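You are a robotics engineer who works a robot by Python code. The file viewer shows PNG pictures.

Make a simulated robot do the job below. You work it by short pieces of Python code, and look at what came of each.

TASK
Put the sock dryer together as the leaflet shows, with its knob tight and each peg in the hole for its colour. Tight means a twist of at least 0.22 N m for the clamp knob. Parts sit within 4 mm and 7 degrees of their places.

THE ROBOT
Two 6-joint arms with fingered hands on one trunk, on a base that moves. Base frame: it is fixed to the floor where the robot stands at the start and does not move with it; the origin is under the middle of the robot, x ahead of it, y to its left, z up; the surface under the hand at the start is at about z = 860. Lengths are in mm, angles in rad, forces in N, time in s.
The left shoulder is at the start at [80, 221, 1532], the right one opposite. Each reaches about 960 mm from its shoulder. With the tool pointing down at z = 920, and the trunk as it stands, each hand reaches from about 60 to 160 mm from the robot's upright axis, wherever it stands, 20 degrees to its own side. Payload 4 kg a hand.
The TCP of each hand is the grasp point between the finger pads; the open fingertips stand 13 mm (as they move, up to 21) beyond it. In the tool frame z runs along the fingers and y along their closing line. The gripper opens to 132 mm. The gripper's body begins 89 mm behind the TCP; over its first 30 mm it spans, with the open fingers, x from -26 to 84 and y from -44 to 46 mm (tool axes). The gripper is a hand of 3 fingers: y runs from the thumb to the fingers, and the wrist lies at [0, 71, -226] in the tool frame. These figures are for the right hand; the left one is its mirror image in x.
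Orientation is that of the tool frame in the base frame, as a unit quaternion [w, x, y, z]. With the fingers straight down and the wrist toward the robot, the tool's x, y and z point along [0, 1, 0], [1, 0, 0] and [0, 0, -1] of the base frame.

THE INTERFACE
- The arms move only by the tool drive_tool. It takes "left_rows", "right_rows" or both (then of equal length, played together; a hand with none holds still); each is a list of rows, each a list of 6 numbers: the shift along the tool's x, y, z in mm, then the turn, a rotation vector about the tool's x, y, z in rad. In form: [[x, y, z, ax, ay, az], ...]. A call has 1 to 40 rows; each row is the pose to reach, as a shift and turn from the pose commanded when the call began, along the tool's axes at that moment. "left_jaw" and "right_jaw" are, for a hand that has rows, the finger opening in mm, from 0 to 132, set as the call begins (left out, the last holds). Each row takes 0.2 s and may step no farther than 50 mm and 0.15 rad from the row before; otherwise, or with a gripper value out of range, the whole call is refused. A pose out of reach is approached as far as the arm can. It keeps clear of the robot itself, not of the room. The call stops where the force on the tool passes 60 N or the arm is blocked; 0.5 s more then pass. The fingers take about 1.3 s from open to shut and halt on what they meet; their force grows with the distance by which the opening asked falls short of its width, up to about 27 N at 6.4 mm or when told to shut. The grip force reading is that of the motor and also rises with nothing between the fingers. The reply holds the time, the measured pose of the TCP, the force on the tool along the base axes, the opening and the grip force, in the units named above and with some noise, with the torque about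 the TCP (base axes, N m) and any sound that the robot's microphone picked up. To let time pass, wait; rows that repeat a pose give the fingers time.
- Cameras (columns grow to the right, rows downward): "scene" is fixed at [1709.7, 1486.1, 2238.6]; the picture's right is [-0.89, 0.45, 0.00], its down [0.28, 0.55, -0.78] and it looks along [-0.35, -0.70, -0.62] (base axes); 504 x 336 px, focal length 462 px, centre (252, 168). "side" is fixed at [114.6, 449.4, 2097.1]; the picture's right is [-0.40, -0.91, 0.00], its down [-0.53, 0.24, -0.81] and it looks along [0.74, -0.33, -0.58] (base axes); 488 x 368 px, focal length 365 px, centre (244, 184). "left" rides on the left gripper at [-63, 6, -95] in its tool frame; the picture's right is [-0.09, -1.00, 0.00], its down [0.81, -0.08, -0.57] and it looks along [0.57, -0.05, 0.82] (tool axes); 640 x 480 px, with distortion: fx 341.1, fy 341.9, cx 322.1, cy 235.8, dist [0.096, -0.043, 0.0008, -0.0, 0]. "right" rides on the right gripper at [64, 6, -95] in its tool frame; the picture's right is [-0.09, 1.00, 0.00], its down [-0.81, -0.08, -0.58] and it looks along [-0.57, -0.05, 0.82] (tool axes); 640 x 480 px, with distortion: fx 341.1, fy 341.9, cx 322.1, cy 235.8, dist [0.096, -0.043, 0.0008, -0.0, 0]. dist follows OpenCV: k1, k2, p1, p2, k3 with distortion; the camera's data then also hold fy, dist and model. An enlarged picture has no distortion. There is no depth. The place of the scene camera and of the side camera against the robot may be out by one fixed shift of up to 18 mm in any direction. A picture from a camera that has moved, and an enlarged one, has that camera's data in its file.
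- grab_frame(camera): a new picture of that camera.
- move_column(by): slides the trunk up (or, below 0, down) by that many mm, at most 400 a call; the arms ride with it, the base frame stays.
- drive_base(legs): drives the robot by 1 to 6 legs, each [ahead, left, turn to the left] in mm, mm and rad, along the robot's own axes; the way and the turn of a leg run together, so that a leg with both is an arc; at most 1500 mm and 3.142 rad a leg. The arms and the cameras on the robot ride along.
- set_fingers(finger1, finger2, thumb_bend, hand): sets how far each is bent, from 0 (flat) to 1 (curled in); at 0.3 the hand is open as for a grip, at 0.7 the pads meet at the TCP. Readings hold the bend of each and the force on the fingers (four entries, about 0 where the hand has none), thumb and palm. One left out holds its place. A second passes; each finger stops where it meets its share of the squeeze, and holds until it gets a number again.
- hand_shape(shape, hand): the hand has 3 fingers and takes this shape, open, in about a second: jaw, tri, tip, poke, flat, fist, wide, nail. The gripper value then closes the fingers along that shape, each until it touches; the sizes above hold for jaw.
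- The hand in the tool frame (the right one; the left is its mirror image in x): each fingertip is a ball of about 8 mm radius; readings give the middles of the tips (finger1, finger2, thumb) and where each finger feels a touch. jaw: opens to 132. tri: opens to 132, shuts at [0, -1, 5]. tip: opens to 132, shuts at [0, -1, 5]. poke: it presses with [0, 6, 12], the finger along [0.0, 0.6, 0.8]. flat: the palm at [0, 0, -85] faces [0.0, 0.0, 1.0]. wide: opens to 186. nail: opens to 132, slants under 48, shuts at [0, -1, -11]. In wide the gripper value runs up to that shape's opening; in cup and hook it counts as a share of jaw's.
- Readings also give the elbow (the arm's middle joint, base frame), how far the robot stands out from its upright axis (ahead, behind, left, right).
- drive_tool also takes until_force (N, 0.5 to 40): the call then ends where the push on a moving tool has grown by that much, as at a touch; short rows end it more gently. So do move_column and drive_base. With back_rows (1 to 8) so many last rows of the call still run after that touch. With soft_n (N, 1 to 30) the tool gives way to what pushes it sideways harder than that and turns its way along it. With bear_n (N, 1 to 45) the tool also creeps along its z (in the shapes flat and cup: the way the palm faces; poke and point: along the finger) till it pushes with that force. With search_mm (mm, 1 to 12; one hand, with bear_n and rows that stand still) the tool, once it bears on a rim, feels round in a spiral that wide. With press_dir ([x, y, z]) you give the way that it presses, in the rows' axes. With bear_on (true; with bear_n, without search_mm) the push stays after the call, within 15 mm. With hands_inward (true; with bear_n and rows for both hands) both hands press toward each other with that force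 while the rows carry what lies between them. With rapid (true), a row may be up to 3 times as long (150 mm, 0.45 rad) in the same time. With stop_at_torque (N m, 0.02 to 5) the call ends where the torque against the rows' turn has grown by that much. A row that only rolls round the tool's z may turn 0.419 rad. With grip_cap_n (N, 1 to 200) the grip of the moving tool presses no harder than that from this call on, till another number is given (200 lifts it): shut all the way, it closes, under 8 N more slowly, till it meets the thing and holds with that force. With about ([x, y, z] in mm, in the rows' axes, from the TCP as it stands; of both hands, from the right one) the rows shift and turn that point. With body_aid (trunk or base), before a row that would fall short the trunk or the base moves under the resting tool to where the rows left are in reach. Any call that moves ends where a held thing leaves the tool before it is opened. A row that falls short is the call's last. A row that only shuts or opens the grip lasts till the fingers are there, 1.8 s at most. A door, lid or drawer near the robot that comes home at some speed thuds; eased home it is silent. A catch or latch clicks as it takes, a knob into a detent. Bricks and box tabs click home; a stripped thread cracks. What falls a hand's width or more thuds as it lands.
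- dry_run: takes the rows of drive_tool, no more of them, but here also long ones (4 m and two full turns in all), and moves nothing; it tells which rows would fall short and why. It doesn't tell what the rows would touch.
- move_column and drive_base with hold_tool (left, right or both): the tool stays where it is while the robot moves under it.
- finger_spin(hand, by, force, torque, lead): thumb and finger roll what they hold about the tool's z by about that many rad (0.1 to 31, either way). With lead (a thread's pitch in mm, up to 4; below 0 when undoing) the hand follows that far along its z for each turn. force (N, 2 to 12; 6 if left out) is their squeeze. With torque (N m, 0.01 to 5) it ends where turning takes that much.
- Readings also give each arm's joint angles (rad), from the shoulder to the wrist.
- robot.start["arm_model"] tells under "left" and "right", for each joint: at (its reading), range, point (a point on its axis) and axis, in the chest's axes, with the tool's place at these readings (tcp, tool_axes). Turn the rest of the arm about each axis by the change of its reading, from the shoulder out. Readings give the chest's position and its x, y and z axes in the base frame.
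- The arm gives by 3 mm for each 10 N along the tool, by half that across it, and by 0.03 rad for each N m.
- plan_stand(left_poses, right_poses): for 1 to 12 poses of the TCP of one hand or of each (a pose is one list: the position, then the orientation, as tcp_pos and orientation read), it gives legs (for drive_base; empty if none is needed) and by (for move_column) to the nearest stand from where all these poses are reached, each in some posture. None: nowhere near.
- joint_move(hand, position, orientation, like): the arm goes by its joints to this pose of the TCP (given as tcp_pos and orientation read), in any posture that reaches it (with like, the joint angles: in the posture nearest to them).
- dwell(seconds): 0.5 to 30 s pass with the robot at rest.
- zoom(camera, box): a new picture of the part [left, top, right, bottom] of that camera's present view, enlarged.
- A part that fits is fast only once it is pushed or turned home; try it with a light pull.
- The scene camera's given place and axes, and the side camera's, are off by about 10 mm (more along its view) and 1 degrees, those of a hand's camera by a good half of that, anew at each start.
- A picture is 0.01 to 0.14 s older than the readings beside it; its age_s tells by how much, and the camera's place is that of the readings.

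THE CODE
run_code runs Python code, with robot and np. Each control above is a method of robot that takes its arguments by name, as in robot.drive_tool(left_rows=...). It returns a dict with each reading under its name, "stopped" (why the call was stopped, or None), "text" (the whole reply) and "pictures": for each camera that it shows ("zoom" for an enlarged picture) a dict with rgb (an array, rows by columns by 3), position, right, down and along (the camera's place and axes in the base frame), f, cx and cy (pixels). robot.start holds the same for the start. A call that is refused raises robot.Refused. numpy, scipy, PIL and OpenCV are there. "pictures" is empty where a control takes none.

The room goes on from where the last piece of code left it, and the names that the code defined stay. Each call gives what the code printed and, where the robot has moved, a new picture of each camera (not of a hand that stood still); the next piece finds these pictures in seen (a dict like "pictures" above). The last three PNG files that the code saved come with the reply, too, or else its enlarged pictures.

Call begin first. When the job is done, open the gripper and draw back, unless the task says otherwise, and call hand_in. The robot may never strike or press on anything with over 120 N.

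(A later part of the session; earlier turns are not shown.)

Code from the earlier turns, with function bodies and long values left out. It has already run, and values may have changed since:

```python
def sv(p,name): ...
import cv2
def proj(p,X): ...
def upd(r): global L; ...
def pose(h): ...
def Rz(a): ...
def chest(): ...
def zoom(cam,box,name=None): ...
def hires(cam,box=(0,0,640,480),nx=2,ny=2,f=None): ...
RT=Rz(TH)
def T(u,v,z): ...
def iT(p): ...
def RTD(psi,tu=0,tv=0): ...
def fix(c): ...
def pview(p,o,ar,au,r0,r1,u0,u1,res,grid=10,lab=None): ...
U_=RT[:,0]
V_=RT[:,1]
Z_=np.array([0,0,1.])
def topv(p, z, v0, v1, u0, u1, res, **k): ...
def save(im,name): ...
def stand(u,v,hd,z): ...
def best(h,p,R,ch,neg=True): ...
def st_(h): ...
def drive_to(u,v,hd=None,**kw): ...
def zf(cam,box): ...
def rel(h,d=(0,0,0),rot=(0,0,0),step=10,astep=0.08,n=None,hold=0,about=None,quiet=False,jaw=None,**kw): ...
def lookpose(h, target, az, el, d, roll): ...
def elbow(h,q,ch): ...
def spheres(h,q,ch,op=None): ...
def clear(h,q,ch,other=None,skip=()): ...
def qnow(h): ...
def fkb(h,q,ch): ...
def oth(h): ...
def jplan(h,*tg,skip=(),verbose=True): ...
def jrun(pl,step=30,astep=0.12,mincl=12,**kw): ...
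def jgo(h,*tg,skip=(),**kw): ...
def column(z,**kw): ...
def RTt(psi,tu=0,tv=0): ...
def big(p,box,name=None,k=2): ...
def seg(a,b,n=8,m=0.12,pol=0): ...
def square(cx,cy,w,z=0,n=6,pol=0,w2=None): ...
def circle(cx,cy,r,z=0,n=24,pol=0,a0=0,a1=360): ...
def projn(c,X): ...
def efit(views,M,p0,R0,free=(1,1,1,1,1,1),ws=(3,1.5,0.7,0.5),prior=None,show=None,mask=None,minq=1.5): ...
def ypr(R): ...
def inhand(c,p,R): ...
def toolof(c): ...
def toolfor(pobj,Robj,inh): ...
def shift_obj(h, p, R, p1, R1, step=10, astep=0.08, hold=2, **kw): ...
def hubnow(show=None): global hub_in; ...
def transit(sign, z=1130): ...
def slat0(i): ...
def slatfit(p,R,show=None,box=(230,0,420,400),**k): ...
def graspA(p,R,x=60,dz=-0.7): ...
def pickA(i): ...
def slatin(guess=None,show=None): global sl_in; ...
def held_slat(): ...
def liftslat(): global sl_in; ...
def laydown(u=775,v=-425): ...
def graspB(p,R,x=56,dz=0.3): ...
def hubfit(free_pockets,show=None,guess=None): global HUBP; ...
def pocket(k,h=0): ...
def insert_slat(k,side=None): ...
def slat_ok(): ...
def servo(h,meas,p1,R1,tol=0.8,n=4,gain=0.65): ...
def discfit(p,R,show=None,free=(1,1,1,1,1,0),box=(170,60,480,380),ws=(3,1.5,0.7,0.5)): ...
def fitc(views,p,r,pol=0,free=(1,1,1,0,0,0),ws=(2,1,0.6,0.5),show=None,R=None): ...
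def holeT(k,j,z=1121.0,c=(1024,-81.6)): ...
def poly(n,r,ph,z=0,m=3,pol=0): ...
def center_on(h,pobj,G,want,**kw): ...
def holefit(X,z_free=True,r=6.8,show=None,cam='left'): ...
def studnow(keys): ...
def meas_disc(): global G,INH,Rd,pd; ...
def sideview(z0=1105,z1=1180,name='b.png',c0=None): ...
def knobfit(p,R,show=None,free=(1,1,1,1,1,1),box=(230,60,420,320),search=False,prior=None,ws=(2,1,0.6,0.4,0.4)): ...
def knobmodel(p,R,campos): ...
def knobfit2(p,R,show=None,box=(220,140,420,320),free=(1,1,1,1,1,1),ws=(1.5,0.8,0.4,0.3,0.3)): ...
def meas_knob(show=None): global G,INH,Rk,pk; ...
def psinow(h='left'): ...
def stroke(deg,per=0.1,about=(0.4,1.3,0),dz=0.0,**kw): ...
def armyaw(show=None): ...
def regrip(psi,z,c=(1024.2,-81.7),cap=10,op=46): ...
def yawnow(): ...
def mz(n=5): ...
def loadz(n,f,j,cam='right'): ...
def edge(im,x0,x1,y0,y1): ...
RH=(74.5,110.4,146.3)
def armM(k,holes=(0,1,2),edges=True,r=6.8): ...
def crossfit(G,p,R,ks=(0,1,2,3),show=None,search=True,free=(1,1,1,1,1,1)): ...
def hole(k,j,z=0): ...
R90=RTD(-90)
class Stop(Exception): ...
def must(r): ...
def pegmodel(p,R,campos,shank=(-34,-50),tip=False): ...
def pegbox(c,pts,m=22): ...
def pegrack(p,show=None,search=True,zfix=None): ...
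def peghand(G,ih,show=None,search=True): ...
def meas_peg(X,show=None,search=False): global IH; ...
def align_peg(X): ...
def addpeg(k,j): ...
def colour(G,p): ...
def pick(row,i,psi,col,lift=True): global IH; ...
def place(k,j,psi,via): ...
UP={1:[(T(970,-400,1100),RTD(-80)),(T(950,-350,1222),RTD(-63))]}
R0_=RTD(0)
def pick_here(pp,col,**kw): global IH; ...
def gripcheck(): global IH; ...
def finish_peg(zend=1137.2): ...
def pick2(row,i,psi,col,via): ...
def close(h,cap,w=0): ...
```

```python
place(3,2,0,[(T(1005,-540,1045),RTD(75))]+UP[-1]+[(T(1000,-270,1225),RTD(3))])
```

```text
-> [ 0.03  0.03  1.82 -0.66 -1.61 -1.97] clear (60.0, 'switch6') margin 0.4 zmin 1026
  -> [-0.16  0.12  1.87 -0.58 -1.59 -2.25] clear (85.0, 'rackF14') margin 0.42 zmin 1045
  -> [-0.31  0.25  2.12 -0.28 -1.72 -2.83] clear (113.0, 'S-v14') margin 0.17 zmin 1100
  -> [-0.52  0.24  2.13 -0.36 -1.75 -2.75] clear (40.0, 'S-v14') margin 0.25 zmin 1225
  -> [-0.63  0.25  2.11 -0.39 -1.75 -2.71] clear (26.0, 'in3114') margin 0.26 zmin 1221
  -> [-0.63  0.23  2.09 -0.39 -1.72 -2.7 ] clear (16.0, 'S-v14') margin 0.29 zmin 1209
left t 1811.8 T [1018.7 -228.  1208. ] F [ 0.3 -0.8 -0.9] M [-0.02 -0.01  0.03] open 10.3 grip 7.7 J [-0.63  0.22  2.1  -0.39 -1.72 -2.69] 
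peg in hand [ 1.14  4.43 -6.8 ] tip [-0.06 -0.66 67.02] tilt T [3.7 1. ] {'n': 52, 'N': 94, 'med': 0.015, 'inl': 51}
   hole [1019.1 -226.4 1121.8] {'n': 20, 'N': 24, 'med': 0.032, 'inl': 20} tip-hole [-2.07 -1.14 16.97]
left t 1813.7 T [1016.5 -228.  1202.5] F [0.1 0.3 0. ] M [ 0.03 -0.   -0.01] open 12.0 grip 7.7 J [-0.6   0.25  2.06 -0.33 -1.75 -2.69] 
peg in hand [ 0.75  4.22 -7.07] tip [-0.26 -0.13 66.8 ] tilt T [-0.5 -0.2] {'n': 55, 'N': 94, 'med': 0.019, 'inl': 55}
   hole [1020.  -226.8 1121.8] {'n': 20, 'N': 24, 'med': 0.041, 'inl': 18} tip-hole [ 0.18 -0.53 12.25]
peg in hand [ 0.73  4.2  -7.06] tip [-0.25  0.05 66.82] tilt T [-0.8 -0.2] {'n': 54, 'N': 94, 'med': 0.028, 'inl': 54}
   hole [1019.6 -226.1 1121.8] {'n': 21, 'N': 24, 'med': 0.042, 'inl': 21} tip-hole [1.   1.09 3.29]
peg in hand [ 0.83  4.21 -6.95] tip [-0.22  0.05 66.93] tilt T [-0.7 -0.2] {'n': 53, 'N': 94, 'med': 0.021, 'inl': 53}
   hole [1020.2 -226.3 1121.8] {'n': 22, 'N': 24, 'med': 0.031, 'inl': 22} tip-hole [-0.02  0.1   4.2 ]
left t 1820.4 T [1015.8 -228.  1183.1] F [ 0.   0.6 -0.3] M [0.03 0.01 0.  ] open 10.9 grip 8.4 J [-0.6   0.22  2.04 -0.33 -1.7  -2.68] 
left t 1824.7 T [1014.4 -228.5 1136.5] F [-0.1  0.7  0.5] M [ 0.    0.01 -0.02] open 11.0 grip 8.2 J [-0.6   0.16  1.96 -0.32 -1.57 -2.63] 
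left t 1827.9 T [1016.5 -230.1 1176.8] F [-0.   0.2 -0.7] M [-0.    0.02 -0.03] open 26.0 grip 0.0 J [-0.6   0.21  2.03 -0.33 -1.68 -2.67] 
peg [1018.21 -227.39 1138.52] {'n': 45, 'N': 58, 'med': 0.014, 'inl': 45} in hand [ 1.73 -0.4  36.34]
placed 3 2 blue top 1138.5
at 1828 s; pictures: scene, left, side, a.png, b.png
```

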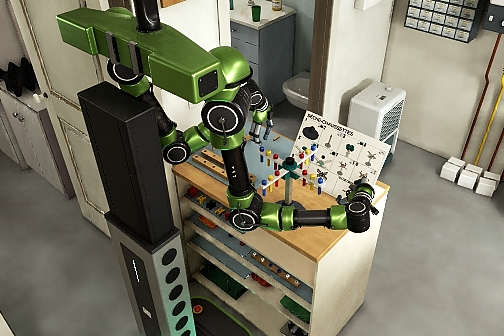

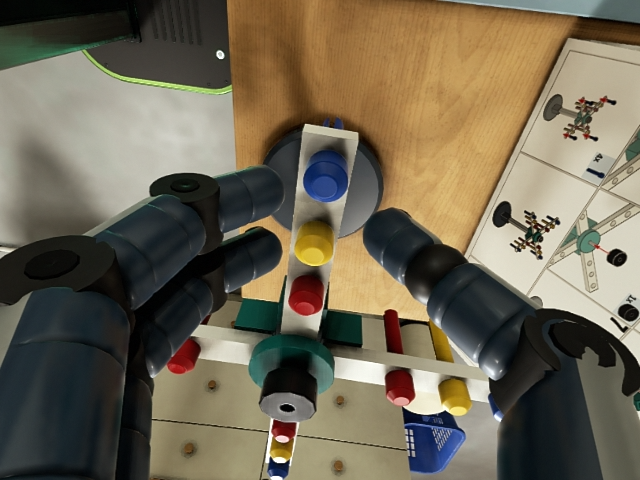

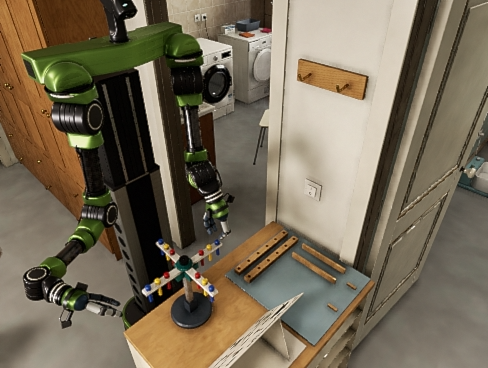

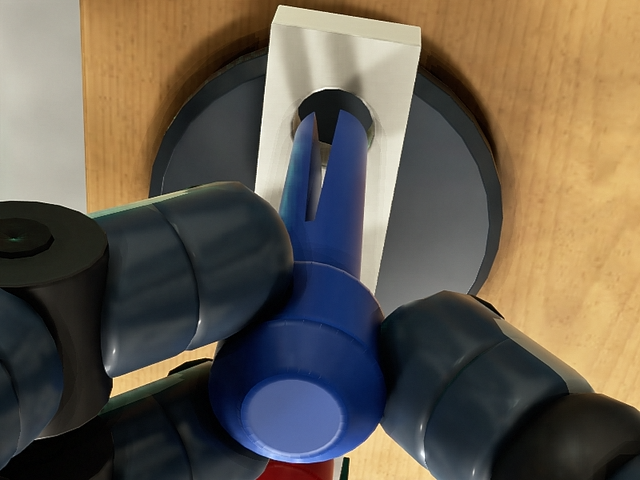

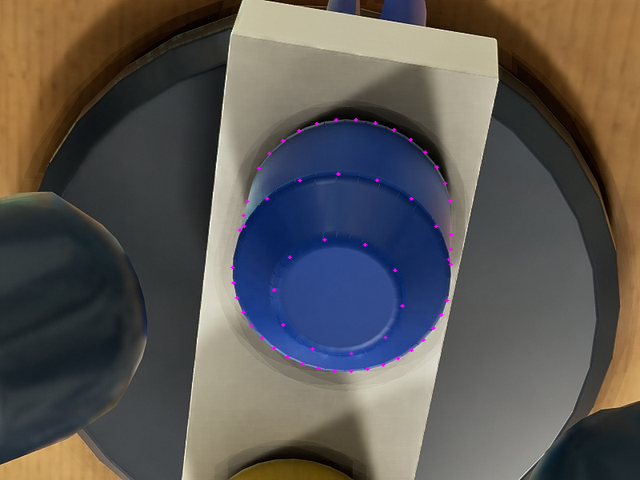

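```python
rel('left',(0,0,50),step=12)
must(jgo('left',(T(1024,-150,1265),R0_),left_jaw=125)); upd(robot.dwell(seconds=0.8))
G=fix(hires('left',(0,0,640,480),3,3))
TOP={}
for k in range(4):
    for j in range(3):
        X=hole(k,j); X[2]=1138.0; uv=proj(G,[X])[0]
        if not(40<uv[0]<G['rgb'].shape[1]-40 and 40<uv[1]<G['rgb'].shape[0]-40): print(k,j,'out'); continue
        M=pegmodel(X,RT,G['position'],shank=None); cs=[]
        for du in (-3,0,3):
            for dv in (-3,0,3):
                o=efit(G,M,X+T(du,dv,0),RT,free=(1,1,0,0,0,0),ws=(2,1,0.6)); cs.append((o[2]['inl'],-o[2]['med'],len(cs),o))
        p_,_,q=max(cs)[3]; TOP[k,j]=iT(p_); print(k,j,colour(G,p_),iT(p_).round(1),q['inl'])
A=np.array([[1,0,-RH[j]*np.sin(np.pi/2*k),RH[j]*np.cos(np.pi/2*k)] for k,j in TOP]+[[0,1,RH[j]*np.cos(np.pi/2*k),RH[j]*np.sin(np.pi/2*k)] for k,j in TOP]); b=np.r_[[v[0] for v in TOP.values()],[v[1] for v in TOP.values()]]
s=np.linalg.lstsq(A,b,rcond=None)[0]; print('centre',s[:2],'yaw',np.degrees(np.arctan2(s[2],s[3])),'scale',np.hypot(s[2],s[3]),'max res',np.abs(A@s-b).max())
save(topv(G,1138,-260,100,850,1200,0.4,grid=0),'t0.png')
c=robot.grab_frame(camera='left')['pictures']['left']; Gk=zf('left',pegbox(c,[T(1024.5,-82,1154),T(1024.5,-82,1135)],m=40)); Gk['rgb']=(255*(Gk['rgb']/255.)**0.6).astype('u1'); cs=[]
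for a in range(0,30,5):
    R_=RT@Rz(a); p_=T(s[0],s[1],1153.5); o=efit(Gk,knobmodel(p_,R_,Gk['position']),p_,R_,free=(1,1,1,0,0,1),ws=(2,1,0.5,0.4)); cs.append((o[2]['inl'],len(cs),o))
pk,Rk,q=max(cs)[2]; efit(Gk,knobmodel(pk,Rk,Gk['position']),pk,Rk,free=(1,1,1,0,0,1),ws=(0.4,),show='k.png'); print('knob',iT(pk),ypr(Rk),q)
```

```text
left t 1829.9 T [1014.6 -229.4 1226.6] F [ 0.2 -0.2 -0.2] M [ 0.02  0.01 -0.02] open 26.0 grip 0.1 J [-0.6   0.29  2.09 -0.34 -1.82 -2.72] 
  -> [-0.77  0.42  1.99 -0.48 -1.84 -2.64] clear (74.0, 'in322') margin 0.16 zmin 1226
left t 1831.1 T [1025.4 -148.5 1267. ] F [ 0.  -0.2 -1. ] M [-0.04 -0.02 -0.03] open 123.9 grip 0.1 J [-0.79  0.42  2.01 -0.5  -1.86 -2.64] 
0 0 red [1098.   -85.1 1138. ] 42
0 1 yellow [1134.3  -85.9 1138. ] 40
0 2 blue [1170.6  -87.7 1138. ] 17
1 0 red [1027.4   -8.2 1138. ] 34
1 1 yellow [1028.1   27.8 1138. ] 35
1 2 blue [1029.5   64.3 1138. ] 29
2 0 red [ 951.7  -78.8 1138. ] 43
2 1 yellow [ 914.4  -77.3 1138. ] 39
2 2 blue [ 879.3  -74.8 1138. ] 39
3 0 red [1020.9 -154.2 1138. ] 47
3 1 yellow [1019.6 -190.9 1138. ] 45
3 2 out
centre [1024.346  -81.446] yaw -2.342804695655892 scale 0.9932484388154426 max res 1.294185450600935
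knob [1024.576  -82.226 1154.227] [-2.12  0.    0.  ] {'n': 52, 'N': 57, 'med': 0.034, 'inl': 51}
at 1832 s; pictures: scene, left, side, t0.png, k.png
```

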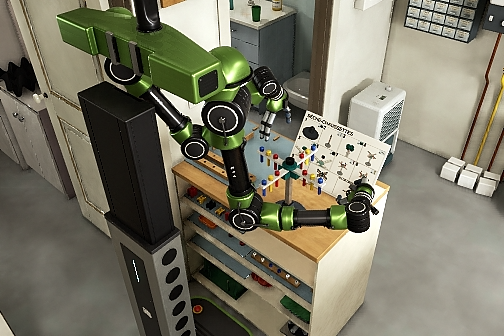

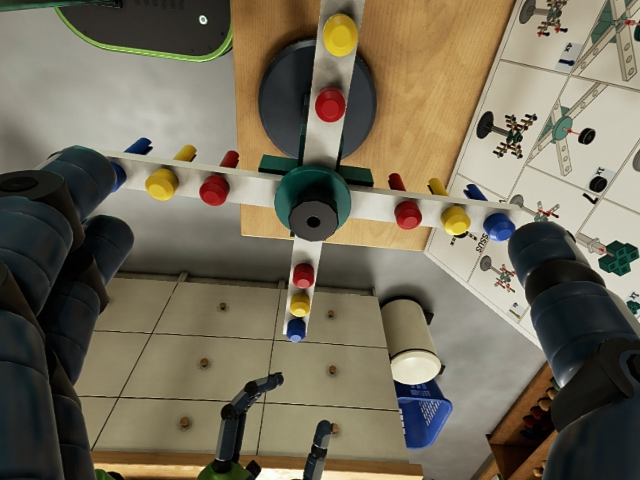

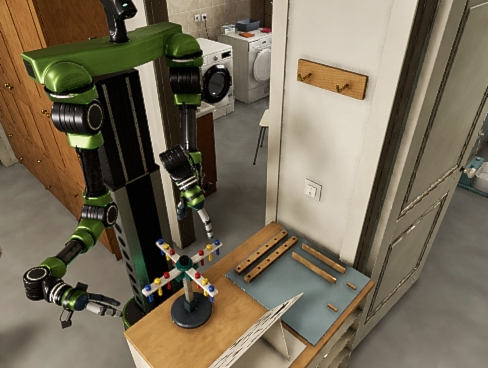

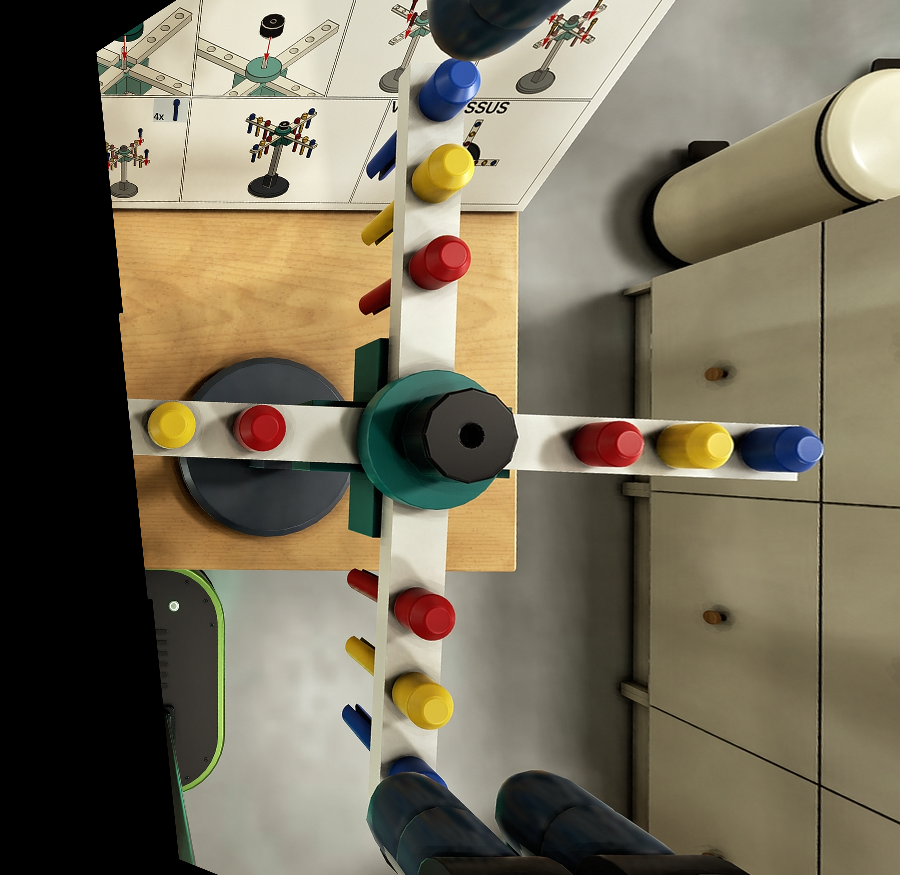

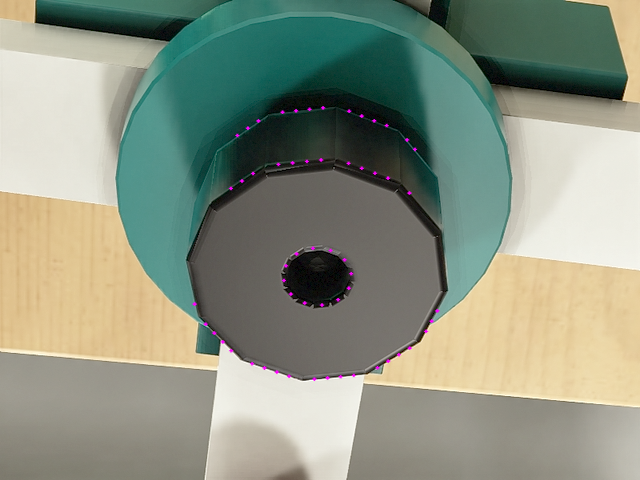

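```python
must(jgo('left',(T(965,-350,1240),RTD(8)),left_jaw=100)); upd(robot.dwell(seconds=0.6))
c=robot.grab_frame(camera='left')['pictures']['left']; Zl=zf('left',pegbox(c,[T(1024,-82,1160),T(1024,-82,865),T(860,-82,1130),T(1190,-82,1130),T(1024,-245,1130)],m=10))
must(jgo('left',transit(-1,1200)))
ch=stand(1580,-241,180,1585); print(clear('left',qnow('left'),ch),clear('right',qnow('right'),ch))
drive_to(1580,-241); upd(robot.drive_tool(right_rows=[[0]*6]*3,right_jaw=110)); upd(robot.dwell(seconds=2)); st_('left'); st_('right')
c=robot.grab_frame(camera='right')['pictures']['right']
Zr=fix(hires('right',(120,0,600,400),2,2)); save(pview(Zr,V_*-82,-U_,Z_,-1230,-820,850,1190,0.4,grid=0),'a.png')
a=zoom('scene',[240,130,340,230]); b=zoom('side',[125,220,240,335]); save(np.hstack([cv2.resize(a['rgb'],(640,int(640*a['rgb'].shape[0]/a['rgb'].shape[1])))[:426],cv2.resize(b['rgb'],(565,426))]),'b.png')
sv(zoom('scene',[335,160,395,215]),'c.png')
```

```text
-> [-0.3   0.28  2.13 -0.28 -1.76 -2.85] clear (97.0, 'in320') margin 0.15 zmin 1240
left t 1834.0 T [ 964.  -352.3 1237.3] F [0.4 0.4 0.4] M [ 0.01 -0.    0.01] open 100.7 grip 0.0 J [-0.31  0.27  2.15 -0.28 -1.76 -2.84] 
  -> [-0.01  0.26  2.01 -0.33 -1.64 -2.74] clear (123.0, 'in320') margin 0.26 zmin 1200
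left t 1836.3 T [ 929.6 -492.9 1199.2] F [ 0.3 -0.1 -0.2] M [-0.04 -0.01  0.  ] open 100.7 grip 0.1 J [-0.02  0.26  2.03 -0.35 -1.65 -2.74] 
(121.0, 'frame28') (101.0, 'S+v2')
robot [1580.3 -235.2 -179.7] None stands out [636.0, 290.0, 328.0, 607.0]
left t 1841.7 T [1020.3 -492.9 1199.9] F [ 0.9 -0.9 -0.7] M [-0.06 -0.02 -0.06] open 100.7 grip 0.1 J [-0.02  0.26  2.02 -0.34 -1.65 -2.74] 
right t 1841.7 T [1109.5  178.8 1139.9] F [ 0.9  0.5 -0.3] M [ 0.01 -0.03 -0.03] open 109.5 grip 0.0 J [ 1.01  0.02  1.72  1.46 -1.39  2.41]
at 1842 s; pictures: scene, right, left, side, a.png, b.png, c.png
```

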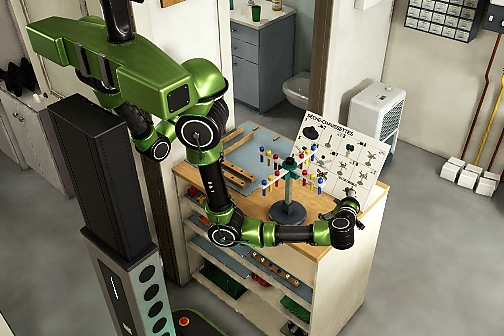

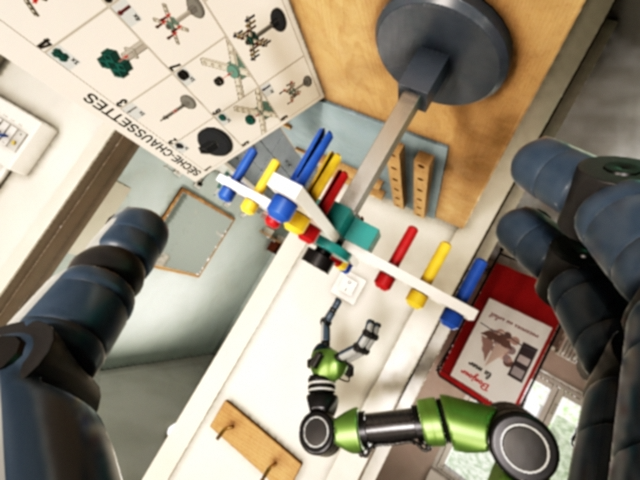

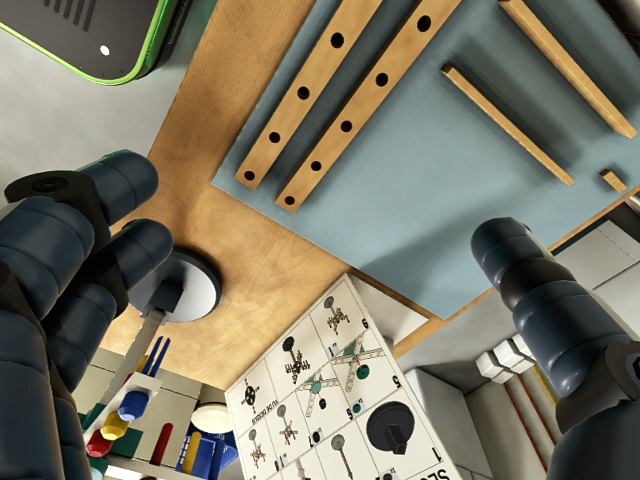

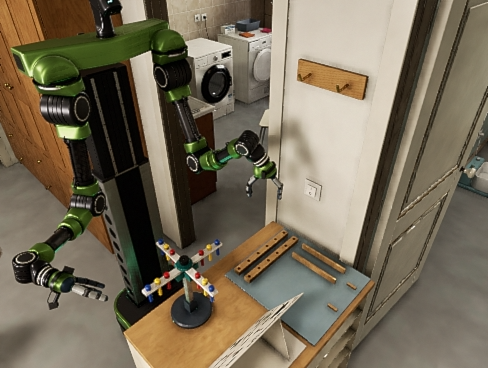

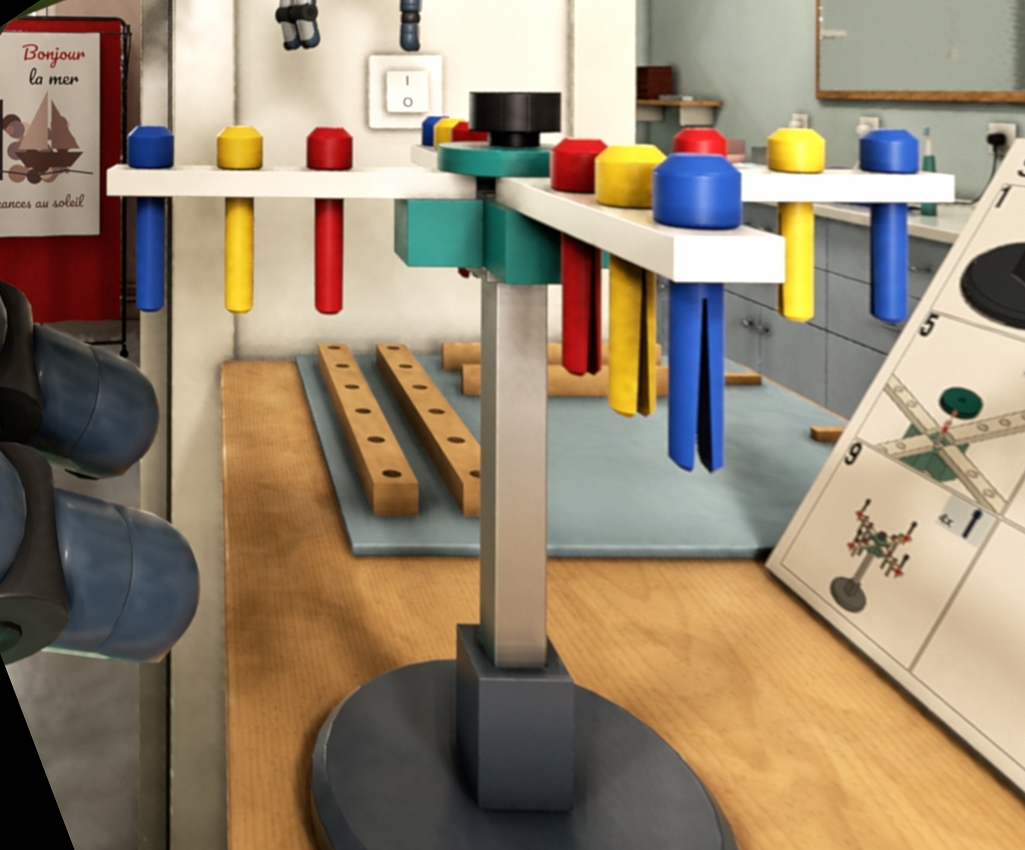

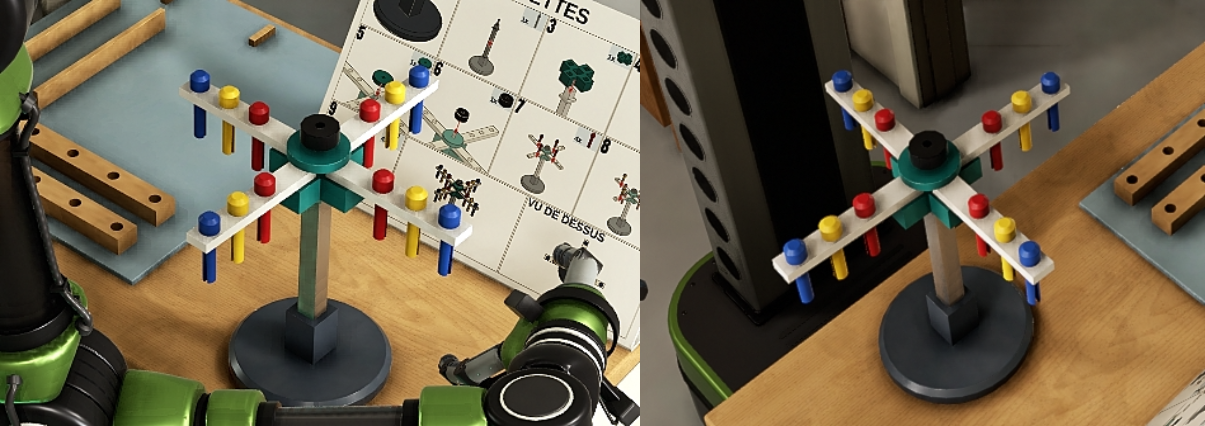

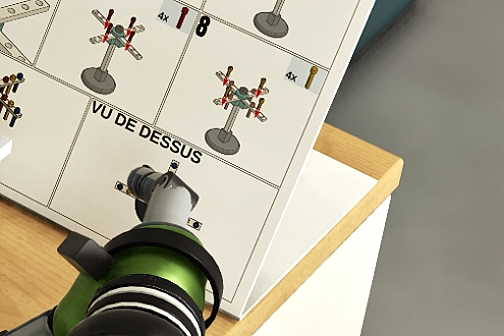

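```python
pt,Rt=pose('right'); p1=pt+T(40,90,0); print(best('right',p1,Rt,chest())[0])
r=jgo('right',(p1,Rt)); upd(robot.dwell(seconds=2)); st_('right')
sv(zoom('scene',[338,178,372,204]),'c.png')
```

```text
0.45049449827361654
  -> [ 1.18  0.18  1.51  1.49 -1.56  2.34] clear (104.0, 'S+v2') margin 0.45 zmin 1137
right t 1843.1 T [1147.9  268.1 1140.3] F [ 0.1  0.1 -0.2] M [0.01 0.01 0.02] open 109.5 grip 0.1 J [ 1.19  0.18  1.52  1.5  -1.56  2.35] 
right t 1845.1 T [1148.1  268.2 1140.2] F [ 0.1 -0.  -0.3] M [ 0.02 -0.02 -0.01] open 109.5 grip 0.0 J [ 1.19  0.18  1.52  1.5  -1.56  2.35]
at 1845 s; pictures: scene, right, side, c.png
```

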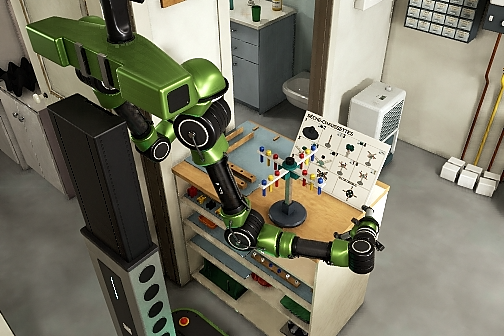

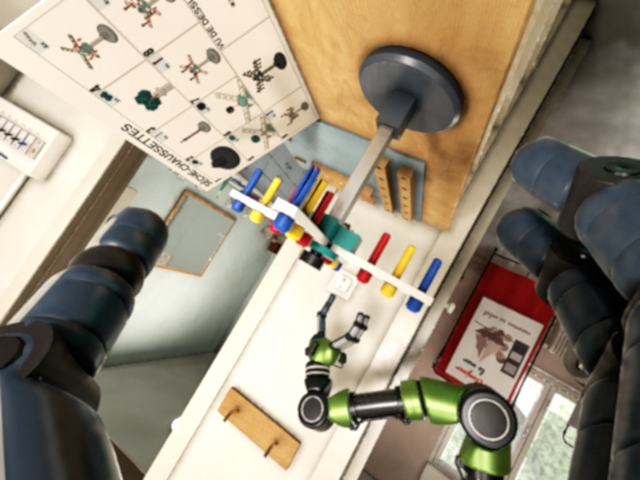

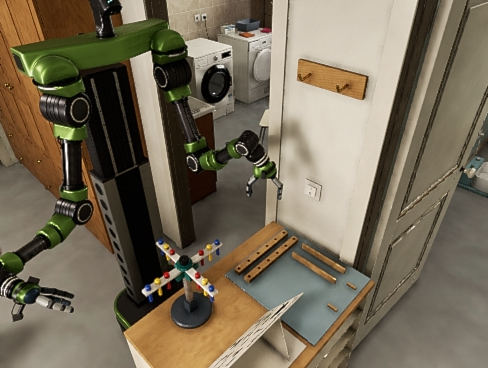

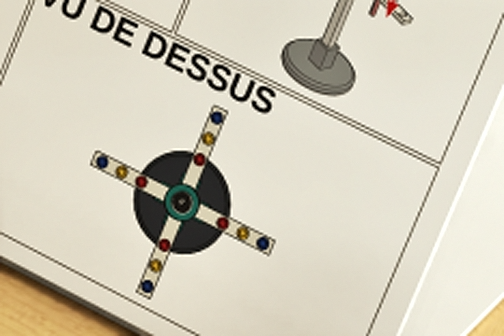

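Request:
hand_in()

```text
Handed in.
```

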